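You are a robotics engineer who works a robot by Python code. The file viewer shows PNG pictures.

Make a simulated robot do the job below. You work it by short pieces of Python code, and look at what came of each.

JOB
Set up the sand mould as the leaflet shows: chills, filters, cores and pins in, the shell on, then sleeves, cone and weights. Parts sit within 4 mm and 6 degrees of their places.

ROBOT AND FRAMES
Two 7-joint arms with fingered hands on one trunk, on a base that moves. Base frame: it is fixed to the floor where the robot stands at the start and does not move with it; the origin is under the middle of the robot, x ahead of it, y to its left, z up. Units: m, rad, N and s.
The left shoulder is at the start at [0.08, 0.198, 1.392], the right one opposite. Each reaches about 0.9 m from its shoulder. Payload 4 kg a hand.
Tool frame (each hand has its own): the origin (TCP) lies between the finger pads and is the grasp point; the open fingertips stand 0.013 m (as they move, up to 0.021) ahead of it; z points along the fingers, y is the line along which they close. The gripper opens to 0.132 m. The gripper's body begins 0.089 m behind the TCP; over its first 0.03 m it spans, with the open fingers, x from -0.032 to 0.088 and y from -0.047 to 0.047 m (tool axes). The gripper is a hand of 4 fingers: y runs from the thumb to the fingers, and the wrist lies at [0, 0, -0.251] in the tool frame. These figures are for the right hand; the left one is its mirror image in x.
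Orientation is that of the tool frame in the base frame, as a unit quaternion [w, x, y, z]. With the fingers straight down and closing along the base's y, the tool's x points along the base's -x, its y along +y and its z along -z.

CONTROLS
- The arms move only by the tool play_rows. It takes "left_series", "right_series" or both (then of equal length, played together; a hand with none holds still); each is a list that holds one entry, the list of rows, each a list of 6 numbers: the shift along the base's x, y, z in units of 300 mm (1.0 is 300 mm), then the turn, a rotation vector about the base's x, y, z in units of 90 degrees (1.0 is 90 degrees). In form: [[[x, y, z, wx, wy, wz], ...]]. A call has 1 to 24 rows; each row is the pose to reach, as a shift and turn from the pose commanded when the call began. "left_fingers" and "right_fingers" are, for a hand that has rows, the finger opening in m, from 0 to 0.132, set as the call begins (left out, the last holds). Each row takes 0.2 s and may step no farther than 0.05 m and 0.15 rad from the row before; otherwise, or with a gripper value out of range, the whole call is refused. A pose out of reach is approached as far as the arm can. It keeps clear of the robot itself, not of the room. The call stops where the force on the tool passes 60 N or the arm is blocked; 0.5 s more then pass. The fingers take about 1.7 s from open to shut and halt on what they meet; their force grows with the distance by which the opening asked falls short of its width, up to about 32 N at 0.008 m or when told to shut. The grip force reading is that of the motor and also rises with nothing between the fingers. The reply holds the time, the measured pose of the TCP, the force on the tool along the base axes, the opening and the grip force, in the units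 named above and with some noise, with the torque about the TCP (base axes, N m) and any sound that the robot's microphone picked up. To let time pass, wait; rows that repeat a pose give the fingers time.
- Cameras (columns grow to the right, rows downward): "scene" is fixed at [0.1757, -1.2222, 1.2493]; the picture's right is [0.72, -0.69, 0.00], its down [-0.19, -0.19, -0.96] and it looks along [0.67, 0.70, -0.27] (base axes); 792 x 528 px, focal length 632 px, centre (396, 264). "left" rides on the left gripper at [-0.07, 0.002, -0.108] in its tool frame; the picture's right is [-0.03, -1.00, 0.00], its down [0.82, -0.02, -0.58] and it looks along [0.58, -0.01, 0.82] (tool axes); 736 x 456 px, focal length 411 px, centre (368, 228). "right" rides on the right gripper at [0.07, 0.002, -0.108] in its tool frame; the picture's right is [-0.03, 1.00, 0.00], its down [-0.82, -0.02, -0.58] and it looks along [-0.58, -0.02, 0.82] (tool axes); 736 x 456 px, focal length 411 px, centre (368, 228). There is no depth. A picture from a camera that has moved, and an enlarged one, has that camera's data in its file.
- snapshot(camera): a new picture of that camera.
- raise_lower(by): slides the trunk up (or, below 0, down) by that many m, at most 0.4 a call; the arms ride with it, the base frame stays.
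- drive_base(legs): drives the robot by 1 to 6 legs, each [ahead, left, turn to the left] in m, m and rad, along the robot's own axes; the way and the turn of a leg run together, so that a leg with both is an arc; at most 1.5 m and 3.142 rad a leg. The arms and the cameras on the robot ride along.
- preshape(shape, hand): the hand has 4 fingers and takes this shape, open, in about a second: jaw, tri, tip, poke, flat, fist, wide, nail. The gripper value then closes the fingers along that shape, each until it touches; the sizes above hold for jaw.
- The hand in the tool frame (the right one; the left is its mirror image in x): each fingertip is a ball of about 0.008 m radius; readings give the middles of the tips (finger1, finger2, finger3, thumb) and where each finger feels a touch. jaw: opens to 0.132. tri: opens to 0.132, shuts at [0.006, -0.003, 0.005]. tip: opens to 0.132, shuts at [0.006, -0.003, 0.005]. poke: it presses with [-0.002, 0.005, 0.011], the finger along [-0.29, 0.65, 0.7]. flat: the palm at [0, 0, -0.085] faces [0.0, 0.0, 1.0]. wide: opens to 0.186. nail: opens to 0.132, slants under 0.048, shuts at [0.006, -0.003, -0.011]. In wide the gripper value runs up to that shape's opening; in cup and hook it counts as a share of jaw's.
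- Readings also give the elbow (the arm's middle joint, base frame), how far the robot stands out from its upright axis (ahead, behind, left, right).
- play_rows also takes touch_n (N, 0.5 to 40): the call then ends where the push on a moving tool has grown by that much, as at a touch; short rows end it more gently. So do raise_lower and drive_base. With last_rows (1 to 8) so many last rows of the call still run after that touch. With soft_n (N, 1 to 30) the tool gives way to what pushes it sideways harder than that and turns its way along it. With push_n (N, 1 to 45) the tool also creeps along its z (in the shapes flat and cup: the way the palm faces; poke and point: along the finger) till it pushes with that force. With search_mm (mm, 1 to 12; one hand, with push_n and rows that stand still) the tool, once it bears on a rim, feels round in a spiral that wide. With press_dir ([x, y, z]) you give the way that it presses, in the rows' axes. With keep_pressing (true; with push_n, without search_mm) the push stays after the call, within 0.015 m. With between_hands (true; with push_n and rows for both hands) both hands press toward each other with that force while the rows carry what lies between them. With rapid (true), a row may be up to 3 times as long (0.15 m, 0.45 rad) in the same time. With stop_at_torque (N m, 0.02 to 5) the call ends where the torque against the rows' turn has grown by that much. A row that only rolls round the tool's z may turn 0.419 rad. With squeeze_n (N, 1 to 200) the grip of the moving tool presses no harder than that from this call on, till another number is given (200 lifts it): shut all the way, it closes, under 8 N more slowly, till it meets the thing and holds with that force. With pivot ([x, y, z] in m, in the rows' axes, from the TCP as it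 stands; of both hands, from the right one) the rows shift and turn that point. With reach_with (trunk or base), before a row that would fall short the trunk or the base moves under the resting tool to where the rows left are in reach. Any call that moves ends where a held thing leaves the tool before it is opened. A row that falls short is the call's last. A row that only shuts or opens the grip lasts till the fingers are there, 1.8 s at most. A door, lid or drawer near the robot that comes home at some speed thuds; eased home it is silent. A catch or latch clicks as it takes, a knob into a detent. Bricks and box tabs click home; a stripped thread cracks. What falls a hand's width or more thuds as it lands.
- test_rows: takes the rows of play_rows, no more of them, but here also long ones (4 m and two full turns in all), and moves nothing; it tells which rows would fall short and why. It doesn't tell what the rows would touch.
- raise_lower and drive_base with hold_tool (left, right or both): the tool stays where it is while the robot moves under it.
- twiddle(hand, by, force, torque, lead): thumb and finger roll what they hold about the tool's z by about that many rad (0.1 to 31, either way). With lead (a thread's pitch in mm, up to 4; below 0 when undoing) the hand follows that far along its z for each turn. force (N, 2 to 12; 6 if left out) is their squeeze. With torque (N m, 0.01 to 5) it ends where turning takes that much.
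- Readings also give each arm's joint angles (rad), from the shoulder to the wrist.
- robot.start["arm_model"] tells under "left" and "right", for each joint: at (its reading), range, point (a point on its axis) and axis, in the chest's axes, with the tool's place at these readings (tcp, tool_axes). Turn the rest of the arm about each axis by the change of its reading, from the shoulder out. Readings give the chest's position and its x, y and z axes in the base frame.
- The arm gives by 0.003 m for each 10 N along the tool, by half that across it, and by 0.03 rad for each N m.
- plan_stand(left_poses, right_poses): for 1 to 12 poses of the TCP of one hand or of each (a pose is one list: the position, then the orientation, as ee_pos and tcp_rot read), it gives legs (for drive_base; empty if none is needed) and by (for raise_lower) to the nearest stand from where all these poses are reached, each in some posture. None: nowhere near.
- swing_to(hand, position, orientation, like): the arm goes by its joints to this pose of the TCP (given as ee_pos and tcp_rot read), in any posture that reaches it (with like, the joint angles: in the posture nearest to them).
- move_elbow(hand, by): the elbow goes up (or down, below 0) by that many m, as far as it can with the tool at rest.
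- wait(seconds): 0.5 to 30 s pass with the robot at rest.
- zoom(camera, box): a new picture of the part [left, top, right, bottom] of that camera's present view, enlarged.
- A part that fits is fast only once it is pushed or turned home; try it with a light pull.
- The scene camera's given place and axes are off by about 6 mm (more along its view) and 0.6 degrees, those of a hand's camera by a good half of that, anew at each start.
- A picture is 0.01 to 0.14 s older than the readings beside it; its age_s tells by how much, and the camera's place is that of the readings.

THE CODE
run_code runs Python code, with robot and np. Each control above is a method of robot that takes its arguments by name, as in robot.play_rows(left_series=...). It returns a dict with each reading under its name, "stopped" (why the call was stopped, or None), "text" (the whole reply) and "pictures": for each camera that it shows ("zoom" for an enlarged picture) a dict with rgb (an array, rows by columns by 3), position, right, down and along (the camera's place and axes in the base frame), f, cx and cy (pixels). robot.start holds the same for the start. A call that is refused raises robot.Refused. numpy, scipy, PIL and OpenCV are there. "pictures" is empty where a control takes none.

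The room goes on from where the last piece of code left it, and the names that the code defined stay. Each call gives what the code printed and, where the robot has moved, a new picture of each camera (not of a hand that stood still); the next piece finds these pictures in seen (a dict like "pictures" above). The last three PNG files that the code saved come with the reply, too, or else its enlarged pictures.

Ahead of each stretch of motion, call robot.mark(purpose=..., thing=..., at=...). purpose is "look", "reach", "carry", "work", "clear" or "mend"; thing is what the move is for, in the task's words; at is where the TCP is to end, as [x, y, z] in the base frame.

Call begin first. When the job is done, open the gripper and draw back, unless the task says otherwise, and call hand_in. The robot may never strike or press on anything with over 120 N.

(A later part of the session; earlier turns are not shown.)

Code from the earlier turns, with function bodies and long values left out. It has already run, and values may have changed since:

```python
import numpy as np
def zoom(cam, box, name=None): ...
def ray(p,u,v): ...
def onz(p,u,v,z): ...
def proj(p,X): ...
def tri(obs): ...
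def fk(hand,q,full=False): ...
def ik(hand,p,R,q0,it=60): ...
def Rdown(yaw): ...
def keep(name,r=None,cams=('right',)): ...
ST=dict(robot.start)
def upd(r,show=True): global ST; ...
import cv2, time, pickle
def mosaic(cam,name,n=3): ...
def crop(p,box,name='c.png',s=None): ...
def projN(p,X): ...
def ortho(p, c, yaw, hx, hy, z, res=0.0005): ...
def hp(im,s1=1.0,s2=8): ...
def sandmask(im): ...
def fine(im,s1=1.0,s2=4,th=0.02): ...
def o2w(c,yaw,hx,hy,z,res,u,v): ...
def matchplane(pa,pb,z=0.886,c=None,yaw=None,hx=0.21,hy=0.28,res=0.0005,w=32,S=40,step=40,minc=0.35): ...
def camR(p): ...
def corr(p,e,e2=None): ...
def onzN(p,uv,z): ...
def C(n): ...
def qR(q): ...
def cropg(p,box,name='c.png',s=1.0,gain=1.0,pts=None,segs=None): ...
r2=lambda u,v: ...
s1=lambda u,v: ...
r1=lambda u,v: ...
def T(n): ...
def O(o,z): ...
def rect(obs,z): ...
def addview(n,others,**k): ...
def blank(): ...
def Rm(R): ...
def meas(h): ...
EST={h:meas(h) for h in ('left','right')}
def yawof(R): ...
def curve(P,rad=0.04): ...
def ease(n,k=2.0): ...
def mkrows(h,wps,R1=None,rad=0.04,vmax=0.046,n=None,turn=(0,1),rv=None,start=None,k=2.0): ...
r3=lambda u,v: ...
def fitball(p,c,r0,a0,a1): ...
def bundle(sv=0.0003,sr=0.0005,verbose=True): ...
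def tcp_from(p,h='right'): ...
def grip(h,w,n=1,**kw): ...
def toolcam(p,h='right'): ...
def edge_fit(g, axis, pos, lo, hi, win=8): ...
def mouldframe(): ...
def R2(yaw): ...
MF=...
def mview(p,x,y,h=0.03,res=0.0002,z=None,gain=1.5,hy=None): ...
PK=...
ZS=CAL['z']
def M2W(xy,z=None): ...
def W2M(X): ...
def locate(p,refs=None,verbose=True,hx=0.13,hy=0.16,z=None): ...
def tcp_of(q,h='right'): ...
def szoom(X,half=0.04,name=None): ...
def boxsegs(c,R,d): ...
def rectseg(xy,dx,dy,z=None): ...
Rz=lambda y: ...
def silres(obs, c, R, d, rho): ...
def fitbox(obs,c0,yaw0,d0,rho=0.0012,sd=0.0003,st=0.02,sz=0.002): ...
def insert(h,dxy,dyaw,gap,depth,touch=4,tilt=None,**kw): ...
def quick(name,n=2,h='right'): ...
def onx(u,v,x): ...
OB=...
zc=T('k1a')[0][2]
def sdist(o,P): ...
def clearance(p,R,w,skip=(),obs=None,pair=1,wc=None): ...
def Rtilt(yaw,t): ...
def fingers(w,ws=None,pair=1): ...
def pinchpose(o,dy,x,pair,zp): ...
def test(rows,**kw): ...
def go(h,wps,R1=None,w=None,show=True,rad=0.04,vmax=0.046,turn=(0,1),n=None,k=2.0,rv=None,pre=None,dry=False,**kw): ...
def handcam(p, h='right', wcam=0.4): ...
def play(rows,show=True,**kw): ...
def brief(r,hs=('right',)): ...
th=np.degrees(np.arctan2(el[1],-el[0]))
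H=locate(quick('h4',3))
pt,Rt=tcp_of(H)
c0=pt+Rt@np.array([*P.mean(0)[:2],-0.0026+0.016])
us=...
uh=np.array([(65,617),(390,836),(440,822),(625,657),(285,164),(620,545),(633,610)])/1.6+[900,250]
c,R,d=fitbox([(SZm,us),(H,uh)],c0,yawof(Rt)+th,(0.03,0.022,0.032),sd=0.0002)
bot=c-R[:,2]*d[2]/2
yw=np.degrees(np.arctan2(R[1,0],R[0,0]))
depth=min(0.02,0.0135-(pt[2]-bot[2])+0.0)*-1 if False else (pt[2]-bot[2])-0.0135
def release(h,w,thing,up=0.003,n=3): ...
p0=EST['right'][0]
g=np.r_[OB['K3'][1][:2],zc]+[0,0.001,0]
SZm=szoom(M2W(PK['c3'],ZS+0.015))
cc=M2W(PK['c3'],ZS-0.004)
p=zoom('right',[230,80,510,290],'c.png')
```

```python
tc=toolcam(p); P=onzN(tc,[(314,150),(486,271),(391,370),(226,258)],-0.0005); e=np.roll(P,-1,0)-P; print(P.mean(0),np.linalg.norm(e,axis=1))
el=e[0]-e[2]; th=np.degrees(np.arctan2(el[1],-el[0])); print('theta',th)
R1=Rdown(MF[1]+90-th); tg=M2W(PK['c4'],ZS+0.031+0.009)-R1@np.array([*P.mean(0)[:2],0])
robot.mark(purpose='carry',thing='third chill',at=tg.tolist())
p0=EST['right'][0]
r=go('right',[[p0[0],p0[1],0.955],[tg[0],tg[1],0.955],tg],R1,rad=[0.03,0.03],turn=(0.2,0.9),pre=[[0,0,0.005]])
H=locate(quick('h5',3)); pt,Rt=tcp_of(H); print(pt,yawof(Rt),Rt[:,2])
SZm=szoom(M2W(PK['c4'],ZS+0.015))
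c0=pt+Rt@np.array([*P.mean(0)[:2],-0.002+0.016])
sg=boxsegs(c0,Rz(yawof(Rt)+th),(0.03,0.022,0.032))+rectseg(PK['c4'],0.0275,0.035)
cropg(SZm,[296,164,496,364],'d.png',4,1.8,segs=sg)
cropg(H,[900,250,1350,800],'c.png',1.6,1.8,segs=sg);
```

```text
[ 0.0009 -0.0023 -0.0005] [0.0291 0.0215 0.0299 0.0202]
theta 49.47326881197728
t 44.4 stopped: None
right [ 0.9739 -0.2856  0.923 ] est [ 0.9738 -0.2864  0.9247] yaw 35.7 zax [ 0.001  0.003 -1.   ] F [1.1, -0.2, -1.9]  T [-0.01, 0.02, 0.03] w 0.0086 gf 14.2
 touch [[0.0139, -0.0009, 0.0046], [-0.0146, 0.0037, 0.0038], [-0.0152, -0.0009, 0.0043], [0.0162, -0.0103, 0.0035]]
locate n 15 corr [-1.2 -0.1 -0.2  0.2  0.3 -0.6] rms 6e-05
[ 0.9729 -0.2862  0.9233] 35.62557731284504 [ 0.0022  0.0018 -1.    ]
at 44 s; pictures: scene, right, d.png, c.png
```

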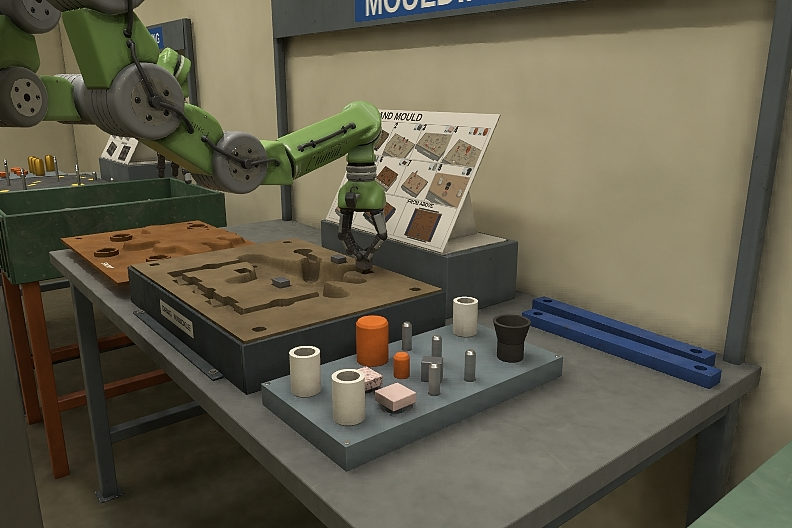

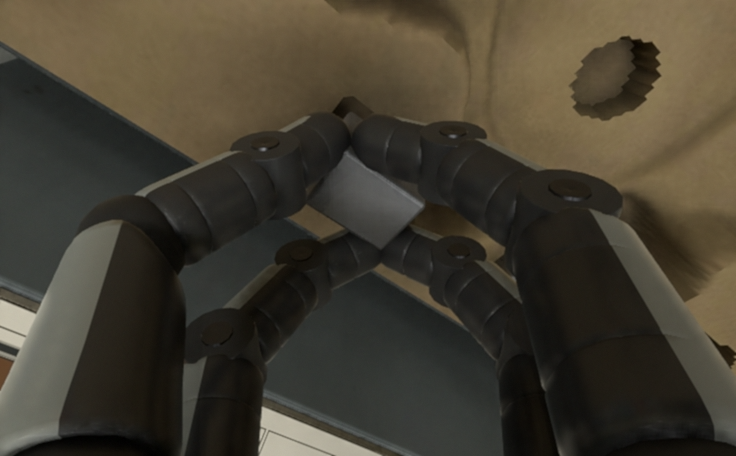

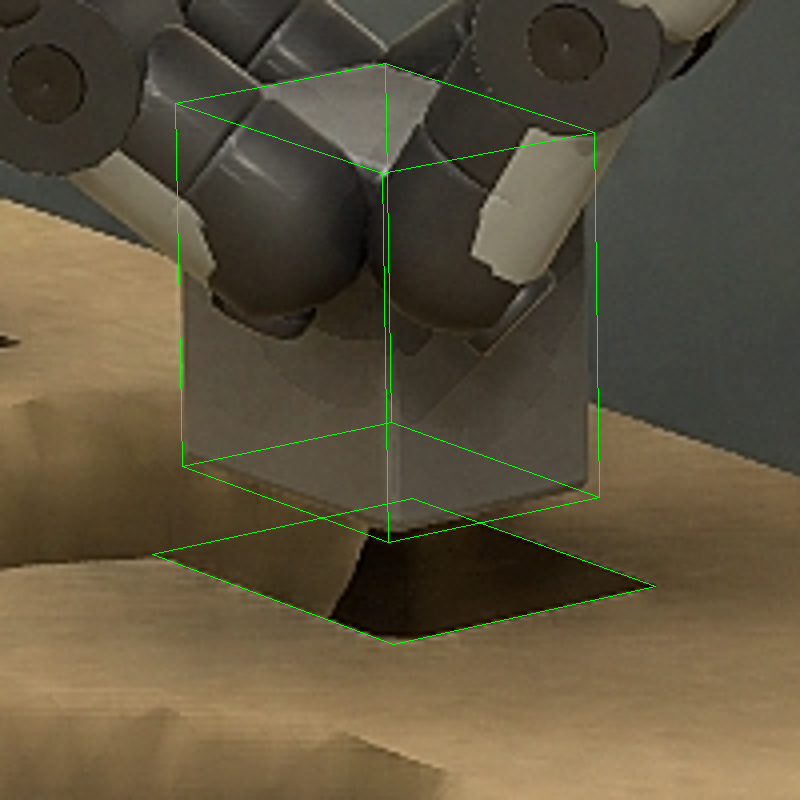

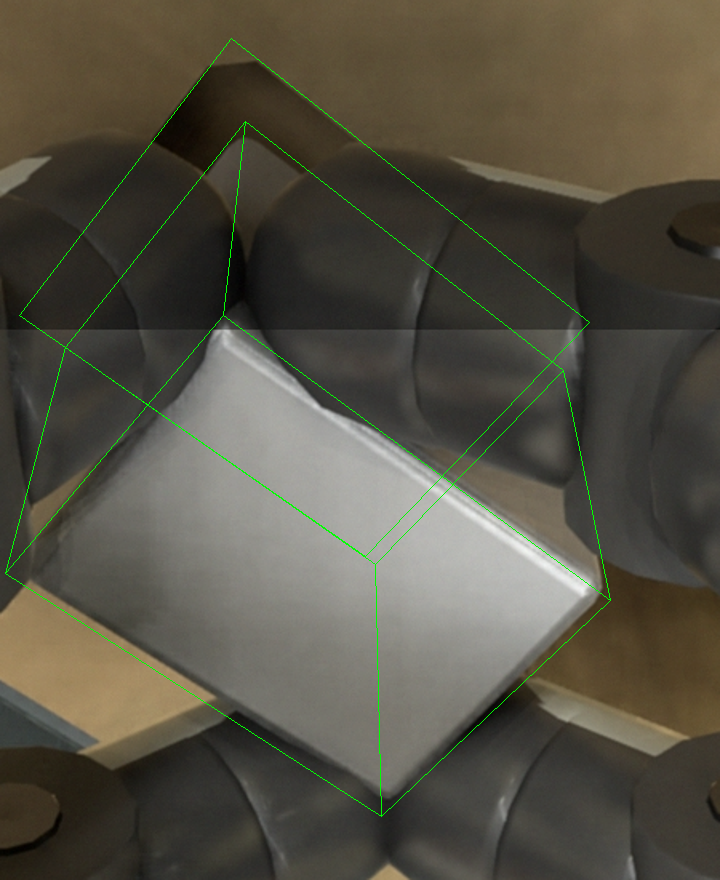

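```python
LOC={'h5':H}
us=np.array([(183,290),(184,445),(585,230),(588,470),(205,462),(380,526),(420,528),(570,492),(290,85),(370,66)])/4+[296,164]
uh=np.array([(45,592),(210,693),(530,675),(592,610),(215,168),(232,146),(262,143),(295,170),(600,565)])/1.6+[900,250]
c,R,d=fitbox([(SZm,us),(H,uh)],c0,yawof(Rt)+th,(0.03,0.022,0.032),sd=0.0002)
bot=c-R[:,2]*d[2]/2; yw=np.degrees(np.arctan2(R[1,0],R[0,0])); print('bottom in mould',W2M(bot)-PK['c4'],bot[2]-ZS,'tcp above bottom',pt[2]-bot[2])
depth=(pt[2]-bot[2])-0.0135
EST['right']=(pt,Rt)
robot.mark(purpose='carry',thing='third chill',at=M2W(PK['c4'],ZS+0.0135).tolist())
r=insert('right',M2W(PK['c4'])-bot,MF[1]+90-yw,bot[2]-ZS,depth,touch=6)
SZm=szoom(M2W(PK['c4'],ZS+0.015)); cropg(SZm,[296,164,496,364],'e.png',2,1.8);
```

```text
box c [ 0.9734 -0.2883  0.9097] yaw 86.1 tilt [-0.3  0.2] d [0.0299 0.0217 0.0318] res 0.0001
bottom in mould [-0.0011  0.0006] 0.00836518247850715 tcp above bottom 0.02953191455281956
t 46.0 stopped: stopped in row 5 (right hand): the force on the tool changed by as much as was asked; the commanded pose now lies on the row's line, as far along as the tool got
right [ 0.9764 -0.2865  0.9156] est [ 0.9764 -0.2865  0.9156] yaw 35.3 zax [ 0.002  0.001 -1.   ] F [0.9, 1.0, 0.3]  T [0.02, 0.01, 0.0] w 0.0096 gf 14.3
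 touch [[0.0139, -0.0009, 0.004], [-0.0148, 0.0042, 0.0046], [-0.0143, -0.0007, 0.005], [0.0156, -0.0102, 0.0039]]
went down 0.0077 of 0.0244
at 46 s; pictures: scene, right, e.png
```

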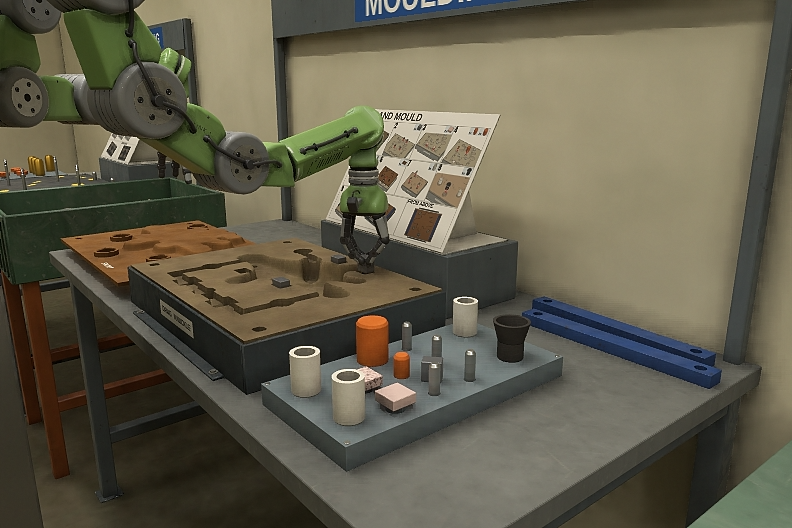

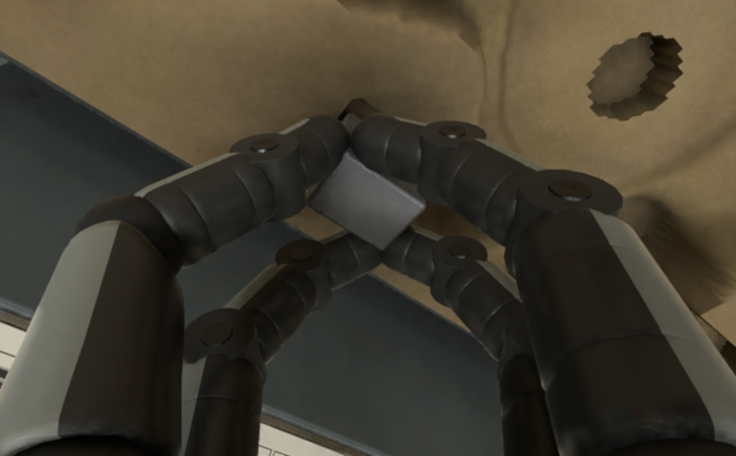

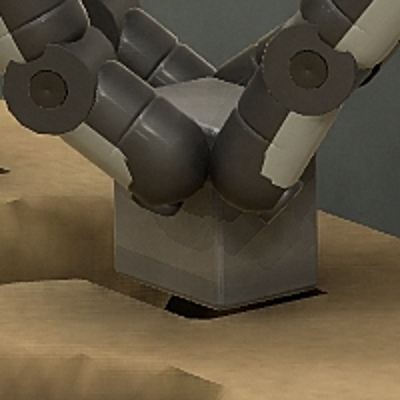

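```python
inhand=(camR(H).T@(c-H['position']),camR(H).T@R)
H=locate(quick('h6',3)); pt,Rt=tcp_of(H); print(pt,ST['chest position'],ST['chest axes']); c0=H['position']+camR(H)@inhand[0]; R=camR(H)@inhand[1]
bot=c0-R[:,2]*0.016; print('bottom in mould',W2M(bot)-PK['c4'],bot[2]-ZS)
sg=boxsegs(c0,R,(0.03,0.022,0.032))+rectseg(PK['c4'],0.0275,0.035)
cropg(SZm,[296,164,496,364],'d.png',4,1.8,segs=sg)
cropg(H,[900,250,1350,800],'c.png',1.6,1.8,segs=sg);
```

```text
locate n 11 corr [ 0.1 -0.7 -0.  -0.4 -0.1  0.1] rms 8e-05
[ 0.9766 -0.2878  0.9147] [0.4105, -0.1336, 1.3933] [[1.0, -0.0093, -0.0028], [0.0093, 1.0, -0.0006], [0.0028, 0.0006, 1.0]]
bottom in mould [ 0.0026 -0.0007] -0.00035131885693984177
at 46 s; pictures: d.png, c.png
```

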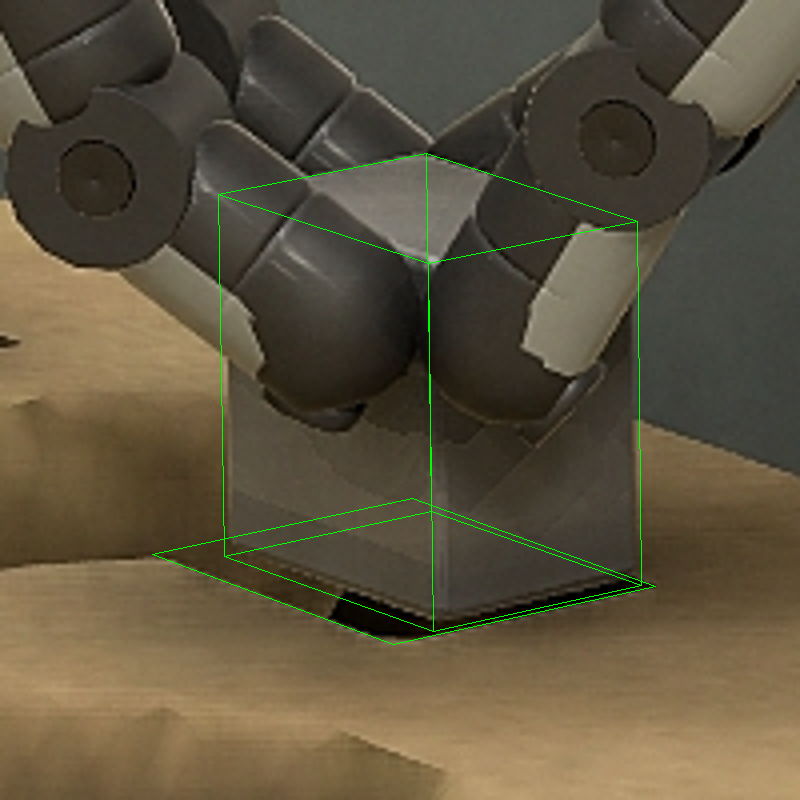

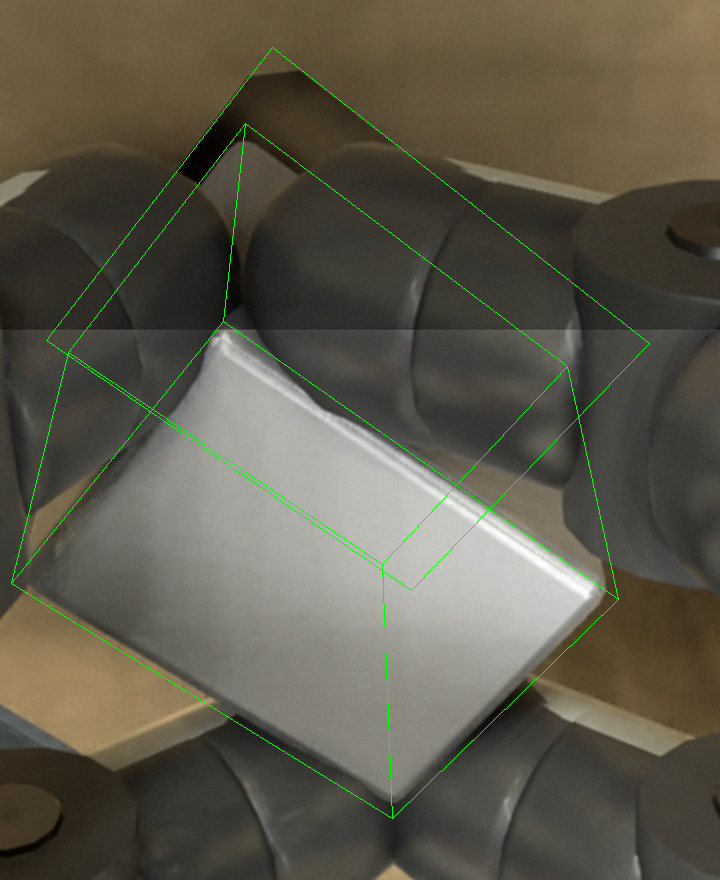

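```python
EST['right']=(pt,Rt)
dxy=(M2W(PK['c4'])-bot)*[1,1,0]
zs=[0.001,0.0005,-0.003,-0.007,-0.011,-0.0155]
rows=np.array([np.r_[(dxy*(0.5 if i==0 else 1)+[0,0,z])/0.3,0,0,0] for i,z in enumerate(zs)])
robot.mark(purpose='mend',thing='third chill',at=M2W(PK['c4'],ZS+0.0135).tolist())
r=play({'right':rows},touch_n=6)
SZm=szoom(M2W(PK['c4'],ZS+0.015)); cropg(SZm,[296,164,496,364],'e.png',2,1.8);
```

```text
t 47.4 stopped: stopped in row 5 (right hand): the force on the tool changed by as much as was asked; the commanded pose now lies on the row's line, as far along as the tool got
right [ 0.973  -0.2851  0.9132] est [ 0.973  -0.2851  0.9132] yaw 35.2 zax [ 0.004  0.001 -1.   ] F [3.0, 1.2, -2.8]  T [0.06, -0.11, -0.02] w 0.0092 gf 14.0
 touch [[0.0143, -0.0017, 0.0037], [-0.0152, 0.0037, 0.0035], [-0.0136, -0.0009, 0.007], [0.016, -0.0108, 0.0037]]
at 47 s; pictures: scene, right, e.png
```

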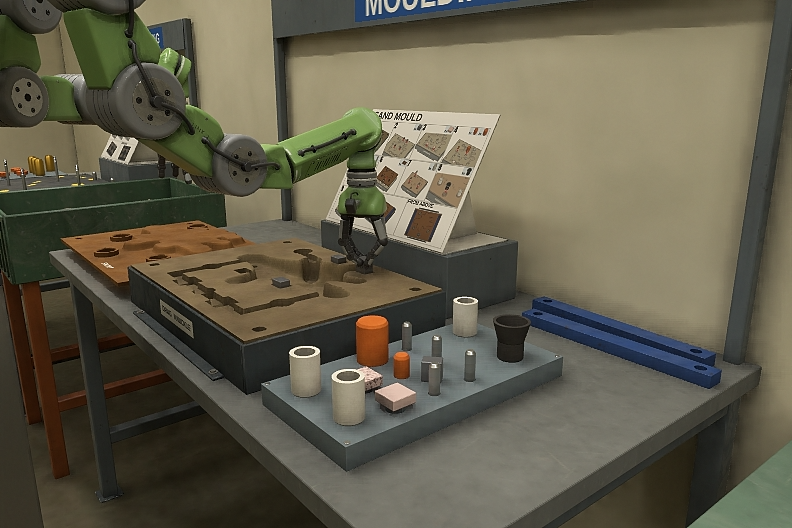

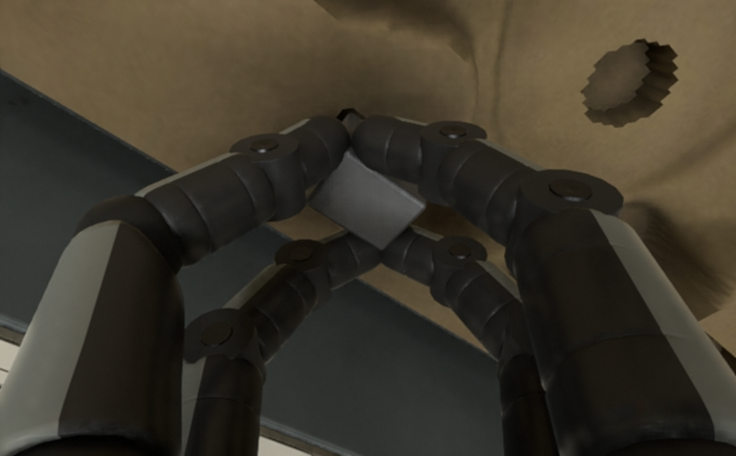

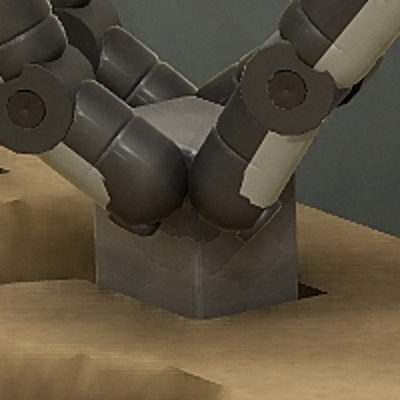

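```python
r=insert('right',np.array([0.0011,0.0004]),0,0.0,0.0135,touch=8)
SZm=szoom(M2W(PK['c4'],ZS+0.015)); cropg(SZm,[296,164,496,364],'e.png',2,1.8);
```

```text
t 48.7 stopped: None
right [ 0.9739 -0.2853  0.8995] est [ 0.974  -0.2849  0.8996] yaw 35.2 zax [ 0.002  0.001 -1.   ] F [2.1, 0.0, -1.4]  T [0.05, -0.06, -0.03] w 0.0096 gf 14.0
 touch [[0.0139, -0.0011, 0.0034], [-0.0153, 0.0044, 0.0034], [-0.0148, -0.0008, 0.0053], [0.0161, -0.0098, 0.0041]]
went down 0.0137 of 0.0135
at 49 s; pictures: scene, right, e.png
```

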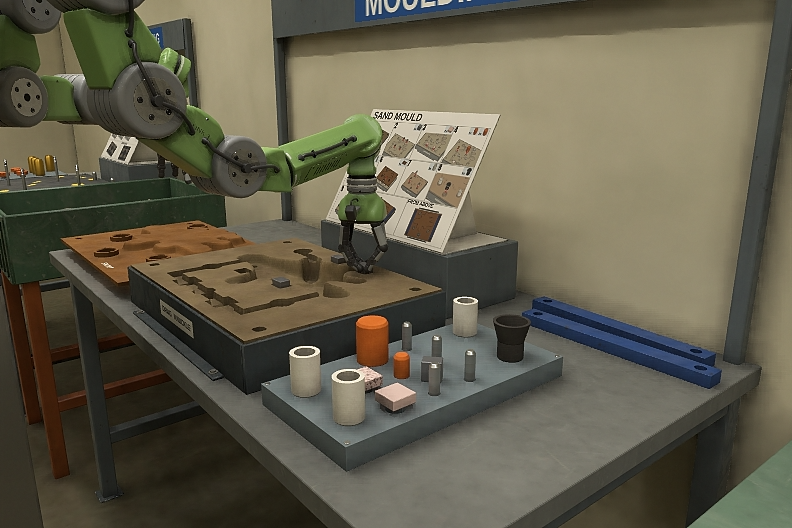

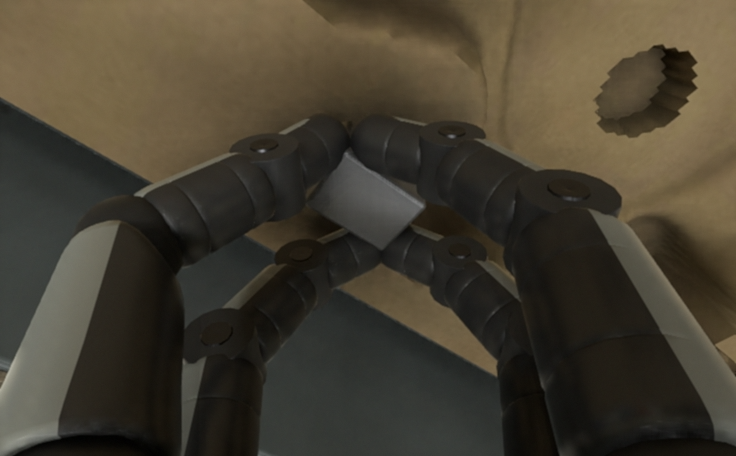

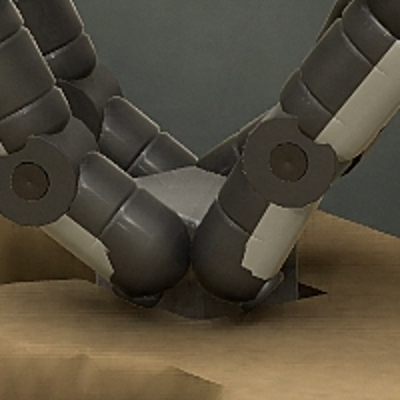

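```python
del OB['K3']
o=OB['K2']; best=[]
OBx=dict(OB); 
for y in list(range(-56,-30,2))+list(range(20,46,2))+list(range(80,100,2)):
    R=Rdown(y)
    for dx in (-0.002,0,0.002):
        for dy in (-0.004,-0.002,0,0.002,0.004):
            for w in (0.026,0.03,0.034):
                p=np.r_[o[1][:2],zc]+R@np.array([dx,dy,0])
                S=fingers(w); P=S[:,:3]@R.T+p; own=(sdist(o,P)-S[:,3]).min()
                c_=clearance(p,R,w,('K2',))
                best.append((min(c_[0],own+0.001),c_[1],round(own,4),y,dx,dy,w))
best.sort(key=lambda b:-b[0])
for b in best[:8]: print(b)
print([b for b in best if b[3]>0][:4])
```

```text
(np.float64(0.0018), 'pinC', np.float64(0.0021), -46, -0.002, 0.002, 0.03)
(np.float64(0.001731948692786739), 'pinC', np.float64(0.0007), -44, -0.002, 0.002, 0.026)
(np.float64(0.0016860586071149224), 'pinB', np.float64(0.0007), -46, -0.002, 0.004, 0.03)
(np.float64(0.001686058607114919), 'pinC', np.float64(0.0007), -46, -0.002, 0.002, 0.026)
(np.float64(0.0015), 'pinC', np.float64(0.0007), -48, -0.002, 0.004, 0.03)
(np.float64(0.0015), 'pinC', np.float64(0.0009), -44, 0, 0.002, 0.03)
(np.float64(0.0014), 'pinC', np.float64(0.0007), -48, -0.002, 0.002, 0.026)
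(np.float64(0.0013), 'pinC', np.float64(0.0009), -44, 0, 0, 0.026)
[(np.float64(0.0012), 'pinD', np.float64(0.0008), 34, 0, 0, 0.026), (np.float64(0.0012), 'score', np.float64(0.0011), 36, -0.002, 0, 0.03), (np.float64(0.0012), 'score', np.float64(0.0009), 36, 0, 0, 0.026), (np.float64(0.0006129730575837973), 'score', np.float64(-0.0004), 34, -0.002, 0.002, 0.03)]
at 49 s; pictures: none, as the robot has not moved
```

```python
OBx=None
for t in (25,30,35,40):
  for off in (-0.002,-0.003,-0.004):
    p,R=pinchpose(o,180,(t,0,0,off),-1,zc-0.0055); print(t,off,clearance(p,R,0.029,('K2',),pair=-1,wc=0.022),clearance(p+R[:,1]*0.001,R,0.029,('K2',),pair=-1,wc=0.022),clearance(p-R[:,1]*0.001,R,0.029,('K2',),pair=-1,wc=0.022))
gp,gR=pinchpose(o,180,(30,0,0,-0.003),-1,zc-0.0055); print(gp,gR)
release('right',0.029,'third chill')
p0=EST['right'][0]
go('right',[[p0[0],p0[1],0.95],[gp[0],gp[1],0.95],gp+[0,0,0.04]],gR,rad=[0.03,0.03],turn=(0.05,0.95),k=3,dry=True)
SZm=szoom(M2W(PK['c4'],ZS+0.015)); cc=M2W(PK['c4'],ZS-0.004)
cropg(SZm,[296,164,496,364],'e.png',2,1.8,segs=boxsegs(cc,Rz(MF[1]+90),(0.03,0.022,0.032)));
```

```text
25 -0.002 (np.float64(0.0016), 'pinC') (np.float64(0.0011), 'pinC') (np.float64(0.002), 'pinC')
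25 -0.003 (np.float64(0.0025), 'pinC') (np.float64(0.002), 'pinC') (np.float64(0.0029), 'pinC')
25 -0.004 (np.float64(0.0033), 'pinC') (np.float64(0.0029), 'pinC') (np.float64(0.0038), 'pinC')
30 -0.002 (np.float64(0.0027), 'pinC') (np.float64(0.0022), 'pinC') (np.float64(0.0032), 'pinC')
30 -0.003 (np.float64(0.0036), 'pinC') (np.float64(0.0031), 'pinC') (np.float64(0.0041), 'pinC')
30 -0.004 (np.float64(0.0037), 'pinC') (np.float64(0.0032), 'pinC') (np.float64(0.0042), 'pinC')
35 -0.002 (np.float64(0.0036), 'pinC') (np.float64(0.003), 'pinC') (np.float64(0.0042), 'pinC')
35 -0.003 (np.float64(0.0043), 'pinC') (np.float64(0.0038), 'pinC') (np.float64(0.0049), 'pinC')
35 -0.004 (np.float64(0.0039), 'pinC') (np.float64(0.0035), 'pinC') (np.float64(0.0044), 'pinC')
40 -0.002 (np.float64(0.0042), 'pinC') (np.float64(0.0037), 'pinC') (np.float64(0.0048), 'pinC')
40 -0.003 (np.float64(0.0048), 'pinC') (np.float64(0.0044), 'pinC') (np.float64(0.0053), 'pinC')
40 -0.004 (np.float64(0.0046), 'pinC') (np.float64(0.0042), 'pinC') (np.float64(0.005), 'pinC')
[ 0.7957 -0.6616  0.873 ] [[ 0.5139 -0.8049  0.2967]
 [-0.6971 -0.5934 -0.4024]
 [ 0.5     0.     -0.866 ]]
rows 16 ok True
at 50 s; pictures: scene, right, e.png
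```

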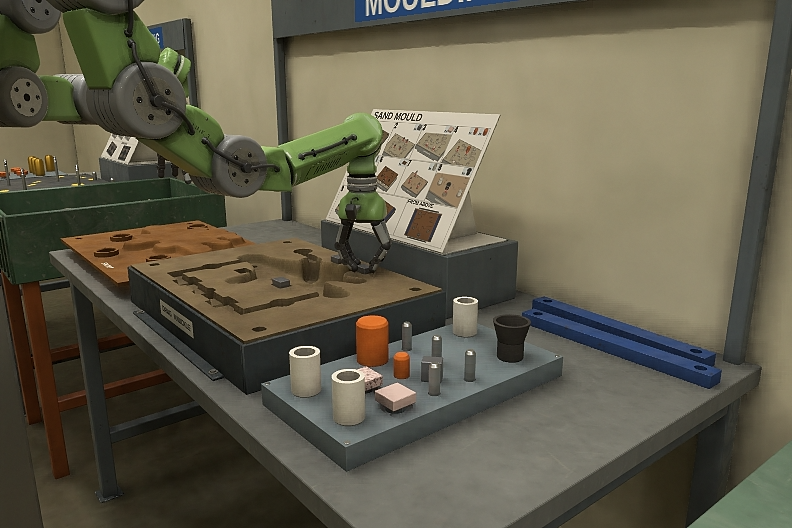

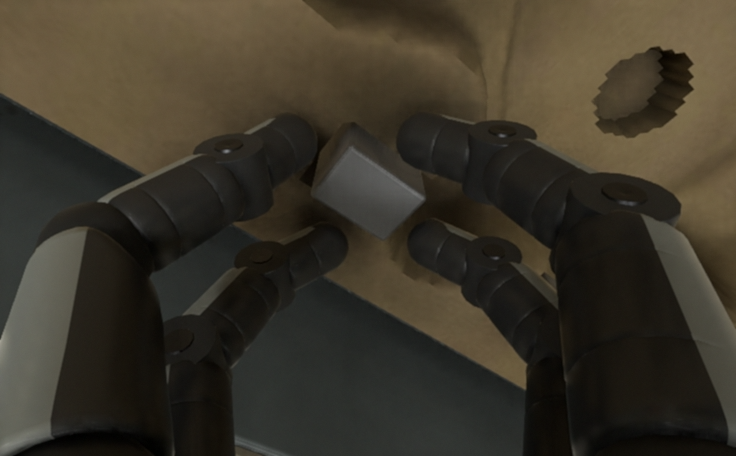

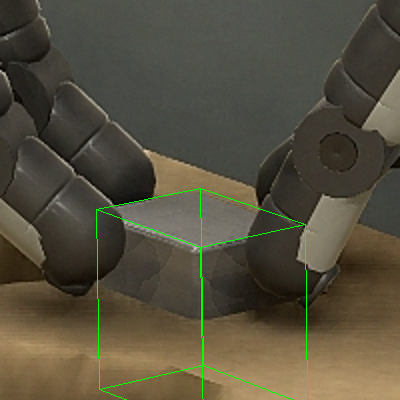

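```python
gp,gR=pinchpose(o,180,(35,0,0,-0.0025),-1,zc-0.0055); gp=gp-gR[:,1]*0.0005
robot.mark(purpose='reach',thing='fourth chill',at=gp.tolist())
r=go('right',[[p0[0],p0[1],0.955],[gp[0],gp[1],0.955],gp+[0,0,0.04]],gR,rad=[0.03,0.03],turn=(0.05,0.97),k=3)
print(r['right_fingertips'],r['right_joint angles'],r['right_elbow'])
H=handcam(quick('h7',2))
def cylsegs(c,r,z0=None):
    a=np.linspace(0,2*np.pi,33); S=[np.c_[c[0]+r*np.cos(a),c[1]+r*np.sin(a),np.full(33,c[2])]]
    if z0 is not None: S.append(np.c_[c[0]+r*np.cos(a),c[1]+r*np.sin(a),np.full(33,z0)])
    return S
def obsegs():
    S=[]
    for k,v in OB.items():
        if v[0]=='c': S+=cylsegs(v[1],0.005 if k.startswith('pin') else v[2])
        elif k[0]=='K': S+=boxsegs(v[1]-[0,0,0.016],Rz(v[2]),(0.03,0.022,0.032))
        elif k[0]=='F': S+=boxsegs(v[1]-[0,0,0.0075],Rz(v[2]),(0.04,0.04,0.015))
    return S
cropg(H,[300,150,1200,800],'c.png',1,1.3,segs=obsegs());
```

```text
t 54.1 stopped: None
right [ 0.7942 -0.6621  0.914 ] est [ 0.7953 -0.6612  0.9141] yaw 126.1 zax [ 0.338 -0.463 -0.819] F [0.2, 1.0, -0.7]  T [-0.01, 0.01, -0.04] w 0.0304 gf 0.1
[[0.0178, 0.0233, 0.0054], [-0.0178, 0.023, 0.0051], [-0.0179, -0.0241, 0.0054], [0.019, -0.0232, 0.0048]] [0.754, -0.506, 0.803, 1.468, 2.644, 1.375, -1.773] [0.4853, -0.3346, 1.092]
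at 54 s; pictures: scene, right, c.png
```

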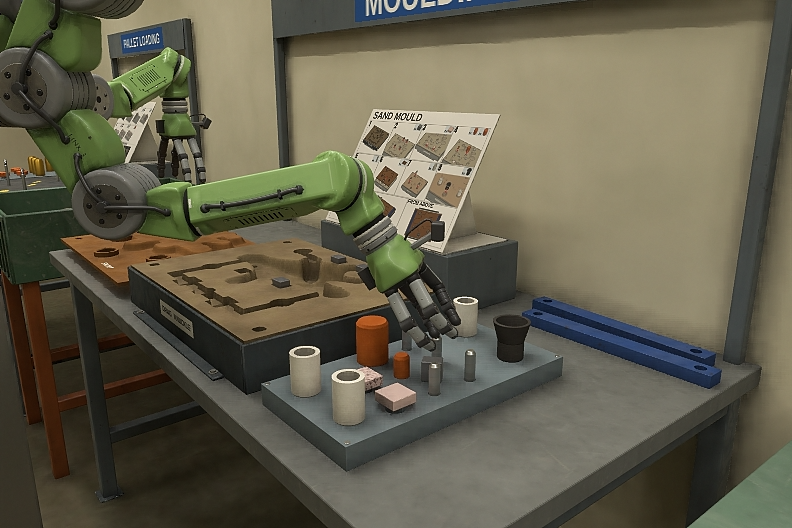

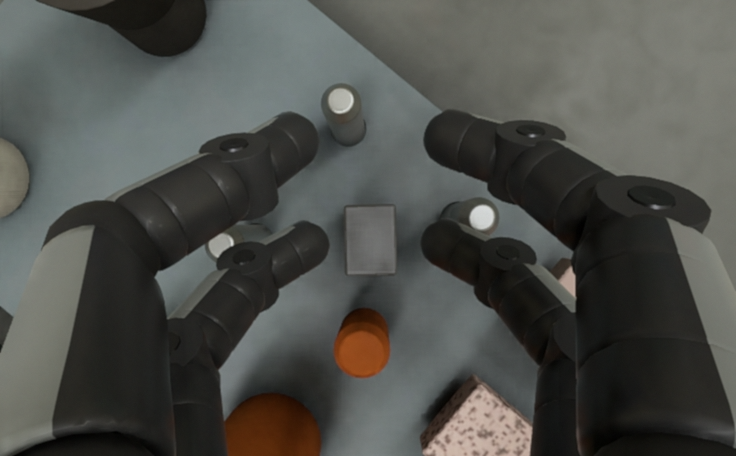

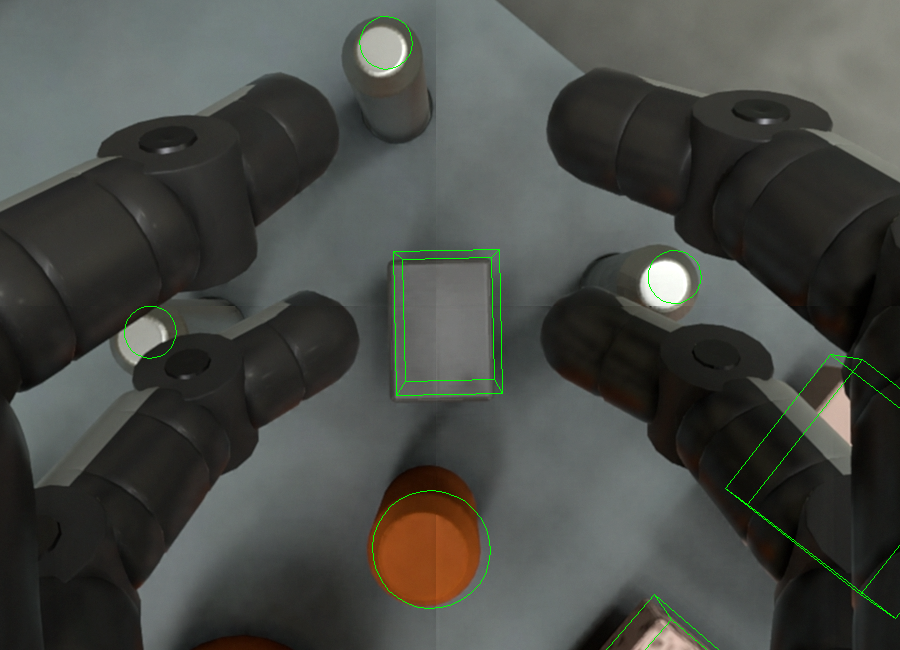

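```python
cm=onz(H,300+441.5,150+331,zc); dd=(cm-OB['K2'][1])*[1,1,0]; print(dd)
g=gp+dd
r=go('right',[g+[0,0,0.025],g],gR,vmax=0.014,rad=0.01)
if max(np.abs(r['right_force']))<3:
    r=grip('right',0.0,n=3,squeeze_n=14)
p=zoom('right',[230,120,510,330],'c.png')
szoom(g,name='d.png');
```

```text
[0.     0.0022 0.    ]
t 55.5 stopped: None
right [ 0.7965 -0.6603  0.8746] est [ 0.796  -0.6591  0.8742] yaw 126.1 zax [ 0.338 -0.463 -0.819] F [-0.4, 0.2, 0.2]  T [-0.03, 0.01, 0.02] w 0.0304 gf 0.0
t 57.4 stopped: None
right [ 0.7961 -0.6595  0.8733] est [ 0.796  -0.6592  0.874 ] yaw 126.1 zax [ 0.338 -0.463 -0.819] F [-0.1, 0.1, -1.0] [0.15, 0.1, -0.15] T [-0.01, -0.01, -0.01] w 0.0067 gf 13.8
 touch [None, [-0.0182, 0.0118, 0.0036], [-0.0184, -0.0104, 0.0038], None]
[[0.0174, 0.006, 0.0044], [-0.0183, 0.0175, 0.004], [-0.0179, -0.0155, 0.0037], [0.0176, -0.0053, 0.0046]]
at 58 s; pictures: scene, right, c.png, d.png
```

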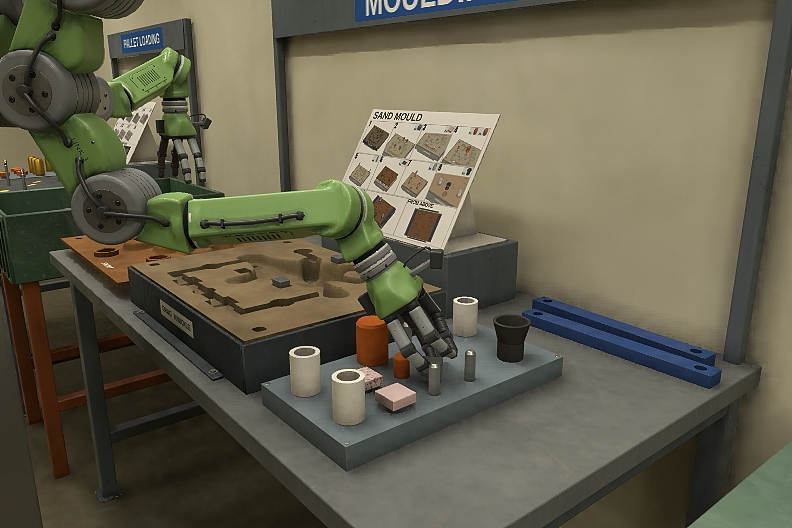

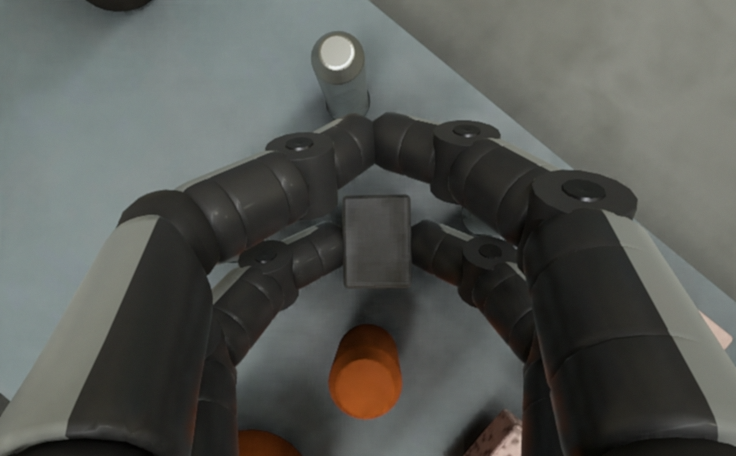

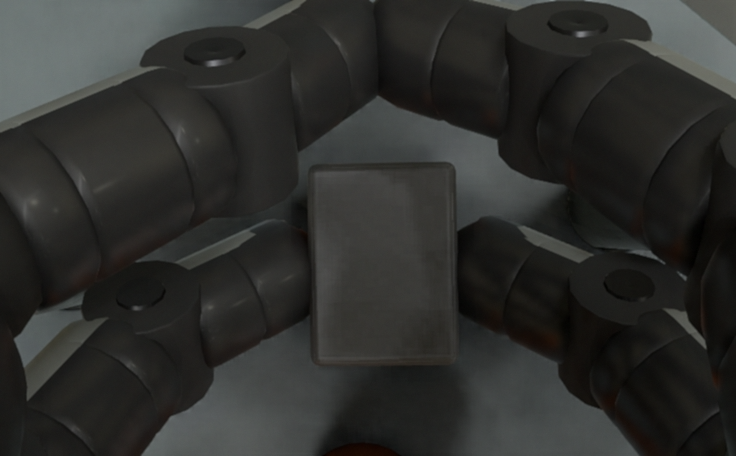

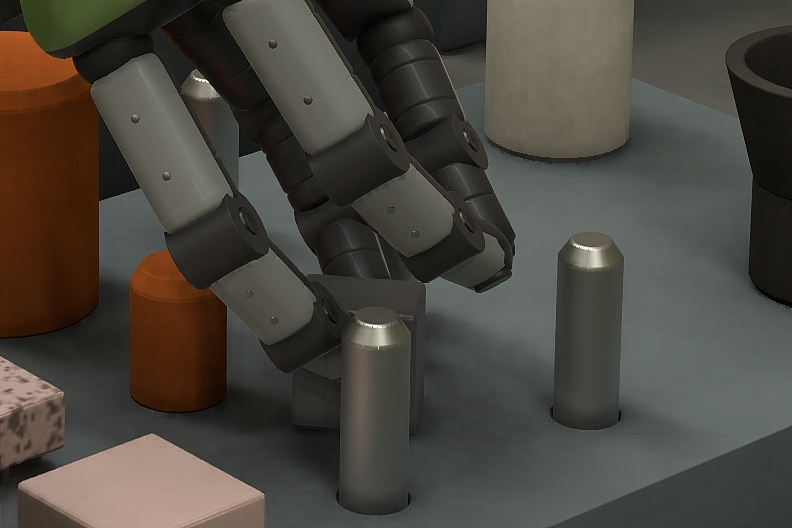

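```python
print(ST['t'],EST['right'][0],ST['right_fingertips'])
p=zoom('right',[230,120,510,330]); H=handcam(p,wcam=0)
P=onzN(H,[(307,164),(456,161),(460,365),(310,366)],zc); e=np.roll(P,-1,0)-P; print(P.mean(0),np.linalg.norm(e,axis=1))
el=e[1]-e[3]; yl=np.degrees(np.arctan2(el[1],el[0])); print('long axis',yl)
pe,Re=EST['right']; cin=Re.T@(P.mean(0)-[0,0,0.016]-pe); print(cin)
dyaw=MF[1]+90-yl; R1=Rz(dyaw)@Re
tg=M2W(PK['c2'],ZS+0.016+0.010)-R1@cin; print(dyaw,tg)
go('right',[[pe[0],pe[1],0.965],[0.85,-0.40,0.965],[tg[0],tg[1],0.965],tg],R1,rad=[0.03,0.1,0.03],turn=(0.15,0.9),pre=[[0,0,0.005]],k=3,dry=True)
blank()
```

```text
57.4 [ 0.796  -0.6592  0.874 ] [[0.0174, 0.006, 0.0044], [-0.0183, 0.0175, 0.004], [-0.0179, -0.0155, 0.0037], [0.0176, -0.0053, 0.0046]]
[ 0.7883 -0.6506  0.8656] [0.022  0.03   0.0221 0.0298]
long axis 126.12348212942354
[-0.0234  0.0012  0.0134]
-40.804105713040656 [ 0.7985 -0.1232  0.9358]
rows 18 ok True
at 60 s; pictures: scene, z.png
```

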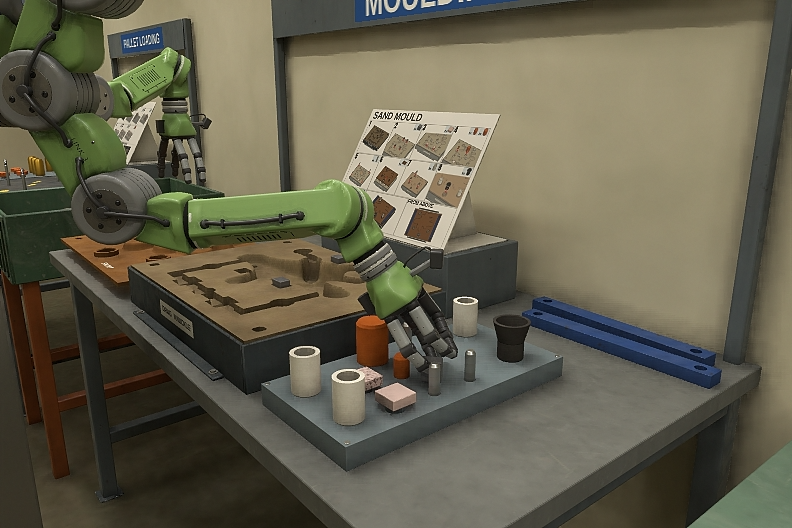

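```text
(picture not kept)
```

```python
robot.mark(purpose='carry',thing='fourth chill',at=tg.tolist())
r=go('right',[[pe[0],pe[1],0.965],[0.85,-0.40,0.965],[tg[0],tg[1],0.965],tg],R1,rad=[0.03,0.1,0.03],turn=(0.15,0.9),pre=[[0,0,0.005]],k=3)
time.sleep(2.0)
H=locate(quick('h8',3)); LOC['h8']=H; pt,Rt=tcp_of(H); print(pt,yawof(Rt),Rt[:,2])
SZm=szoom(M2W(PK['c2'],ZS+0.015))
c0=pt+Rt@cin
sg=boxsegs(c0,Rz(MF[1]+90),(0.03,0.022,0.032))+rectseg(PK['c2'],0.0275,0.035)
cropg(SZm,[296,164,496,364],'d.png',4,1.8,segs=sg)
cropg(H,[900,480,1350,980],'c.png',1.6,1.8,segs=sg);
```

```text
t 63.8 stopped: None
right [ 0.7987 -0.1234  0.9316] est [ 0.7987 -0.1234  0.9316] yaw 85.9 zax [-0.041 -0.572 -0.819] F [-1.6, -0.4, -1.9]  T [-0.01, -0.02, -0.03] w 0.0066 gf 14.1
 touch [None, [-0.018, 0.0122, 0.0034], [-0.0184, -0.0099, 0.0039], None]
locate n 15 corr [-1.7 -1.3 -0.4 -0.5  0.3 -0.5] rms 5e-05
[ 0.799  -0.1238  0.9336] 85.87737672226761 [-0.0412 -0.5714 -0.8196]
at 67 s; pictures: scene, right, d.png, c.png
```

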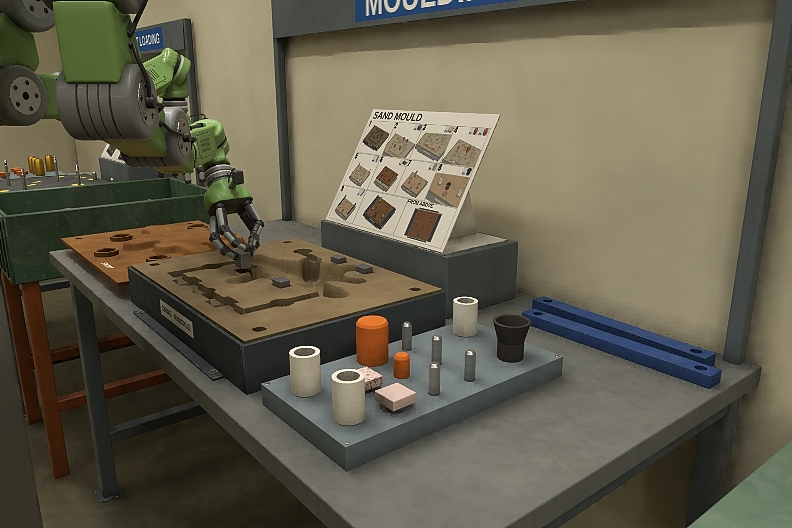

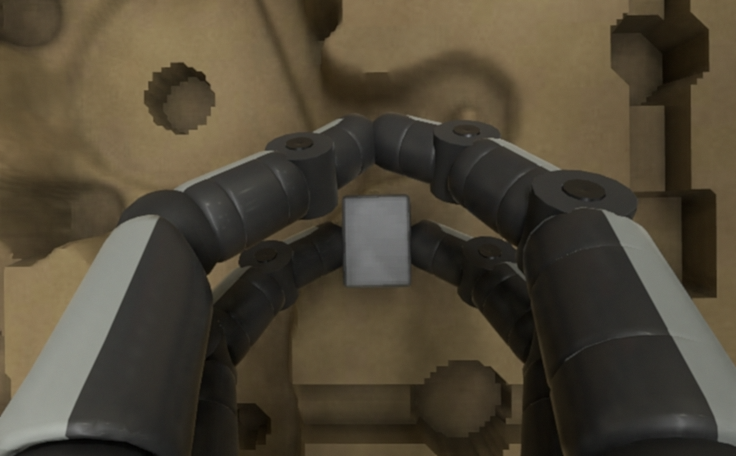

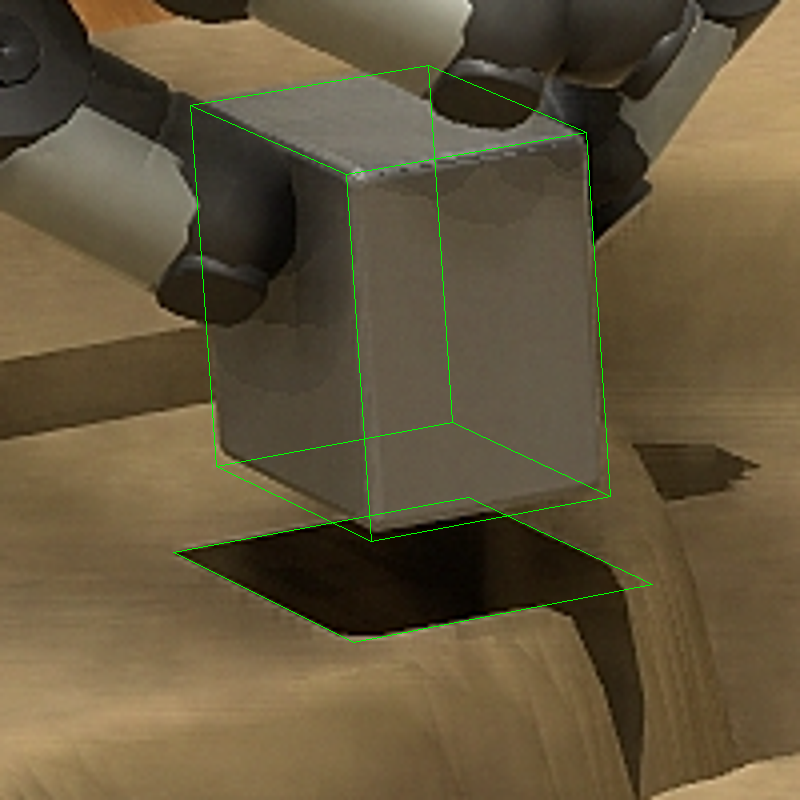

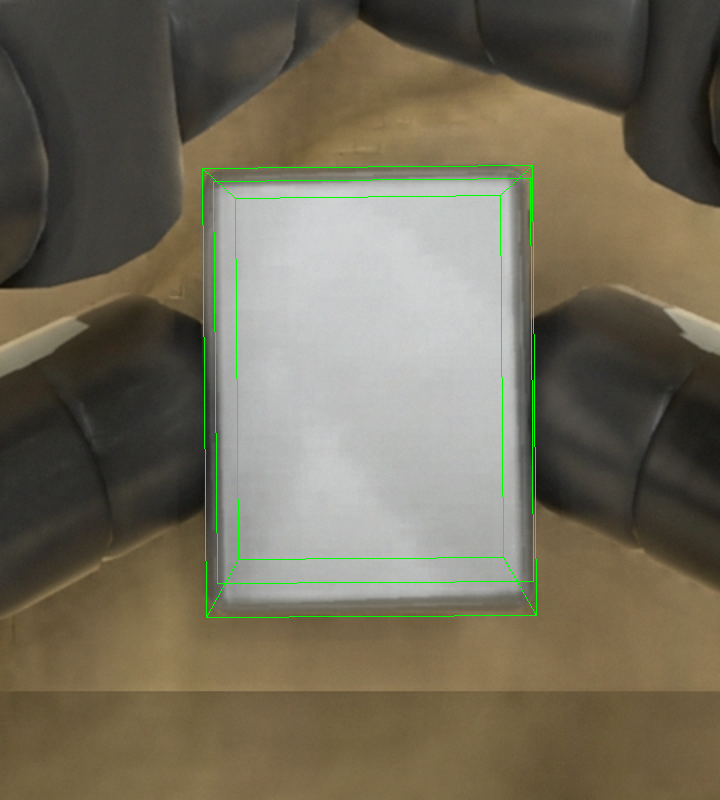

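```python
us=np.array([(214,340),(219,440),(592,260),(603,470),(240,464),(360,526),(400,528),(580,491),(240,99),(360,77)])/4+[296,164]
uh=np.array([(204,200),(207,580),(533,200),(536,580),(240,168),(500,165),(240,616),(500,613)])/1.6+[900,480]
c,R,d=fitbox([(SZm,us),(H,uh)],c0,MF[1]+90,(0.03,0.022,0.032),sd=0.0002)
bot=c-R[:,2]*d[2]/2; yw=np.degrees(np.arctan2(R[1,0],R[0,0])); print('bottom in mould',W2M(bot)-PK['c2'],bot[2]-ZS)
ball=pt+Rt@np.array([-0.018,0,0.004]); depth=ball[2]-bot[2]-0.0115; print('depth',depth)
EST['right']=(pt,Rt)
robot.mark(purpose='carry',thing='fourth chill',at=(pt-[0,0,bot[2]-ZS+depth]).tolist())
r=insert('right',M2W(PK['c2'])-bot,0,bot[2]-ZS,depth,touch=7)
SZm=szoom(M2W(PK['c2'],ZS+0.015)); cropg(SZm,[296,164,496,364],'e.png',2,1.8);
```

```text
box c [ 0.7987 -0.1123  0.9096] yaw 85.2 tilt [ 0.2 -0.3] d [0.0302 0.0222 0.0317] res 0.0001
bottom in mould [ 0.0005 -0.0005] 0.008338952874074268
depth 0.014778125756368343
t 68.8 stopped: None
right [ 0.7975 -0.1216  0.9107] est [ 0.7982 -0.1228  0.9106] yaw 85.9 zax [-0.04  -0.576 -0.817] F [0.9, 0.4, -1.5]  T [-0.01, -0.01, -0.02] w 0.0066 gf 13.8
 touch [None, [-0.0176, 0.0121, 0.0035], [-0.0183, -0.0105, 0.0031], None]
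went down 0.0229 of 0.0231
at 69 s; pictures: scene, right, e.png
```

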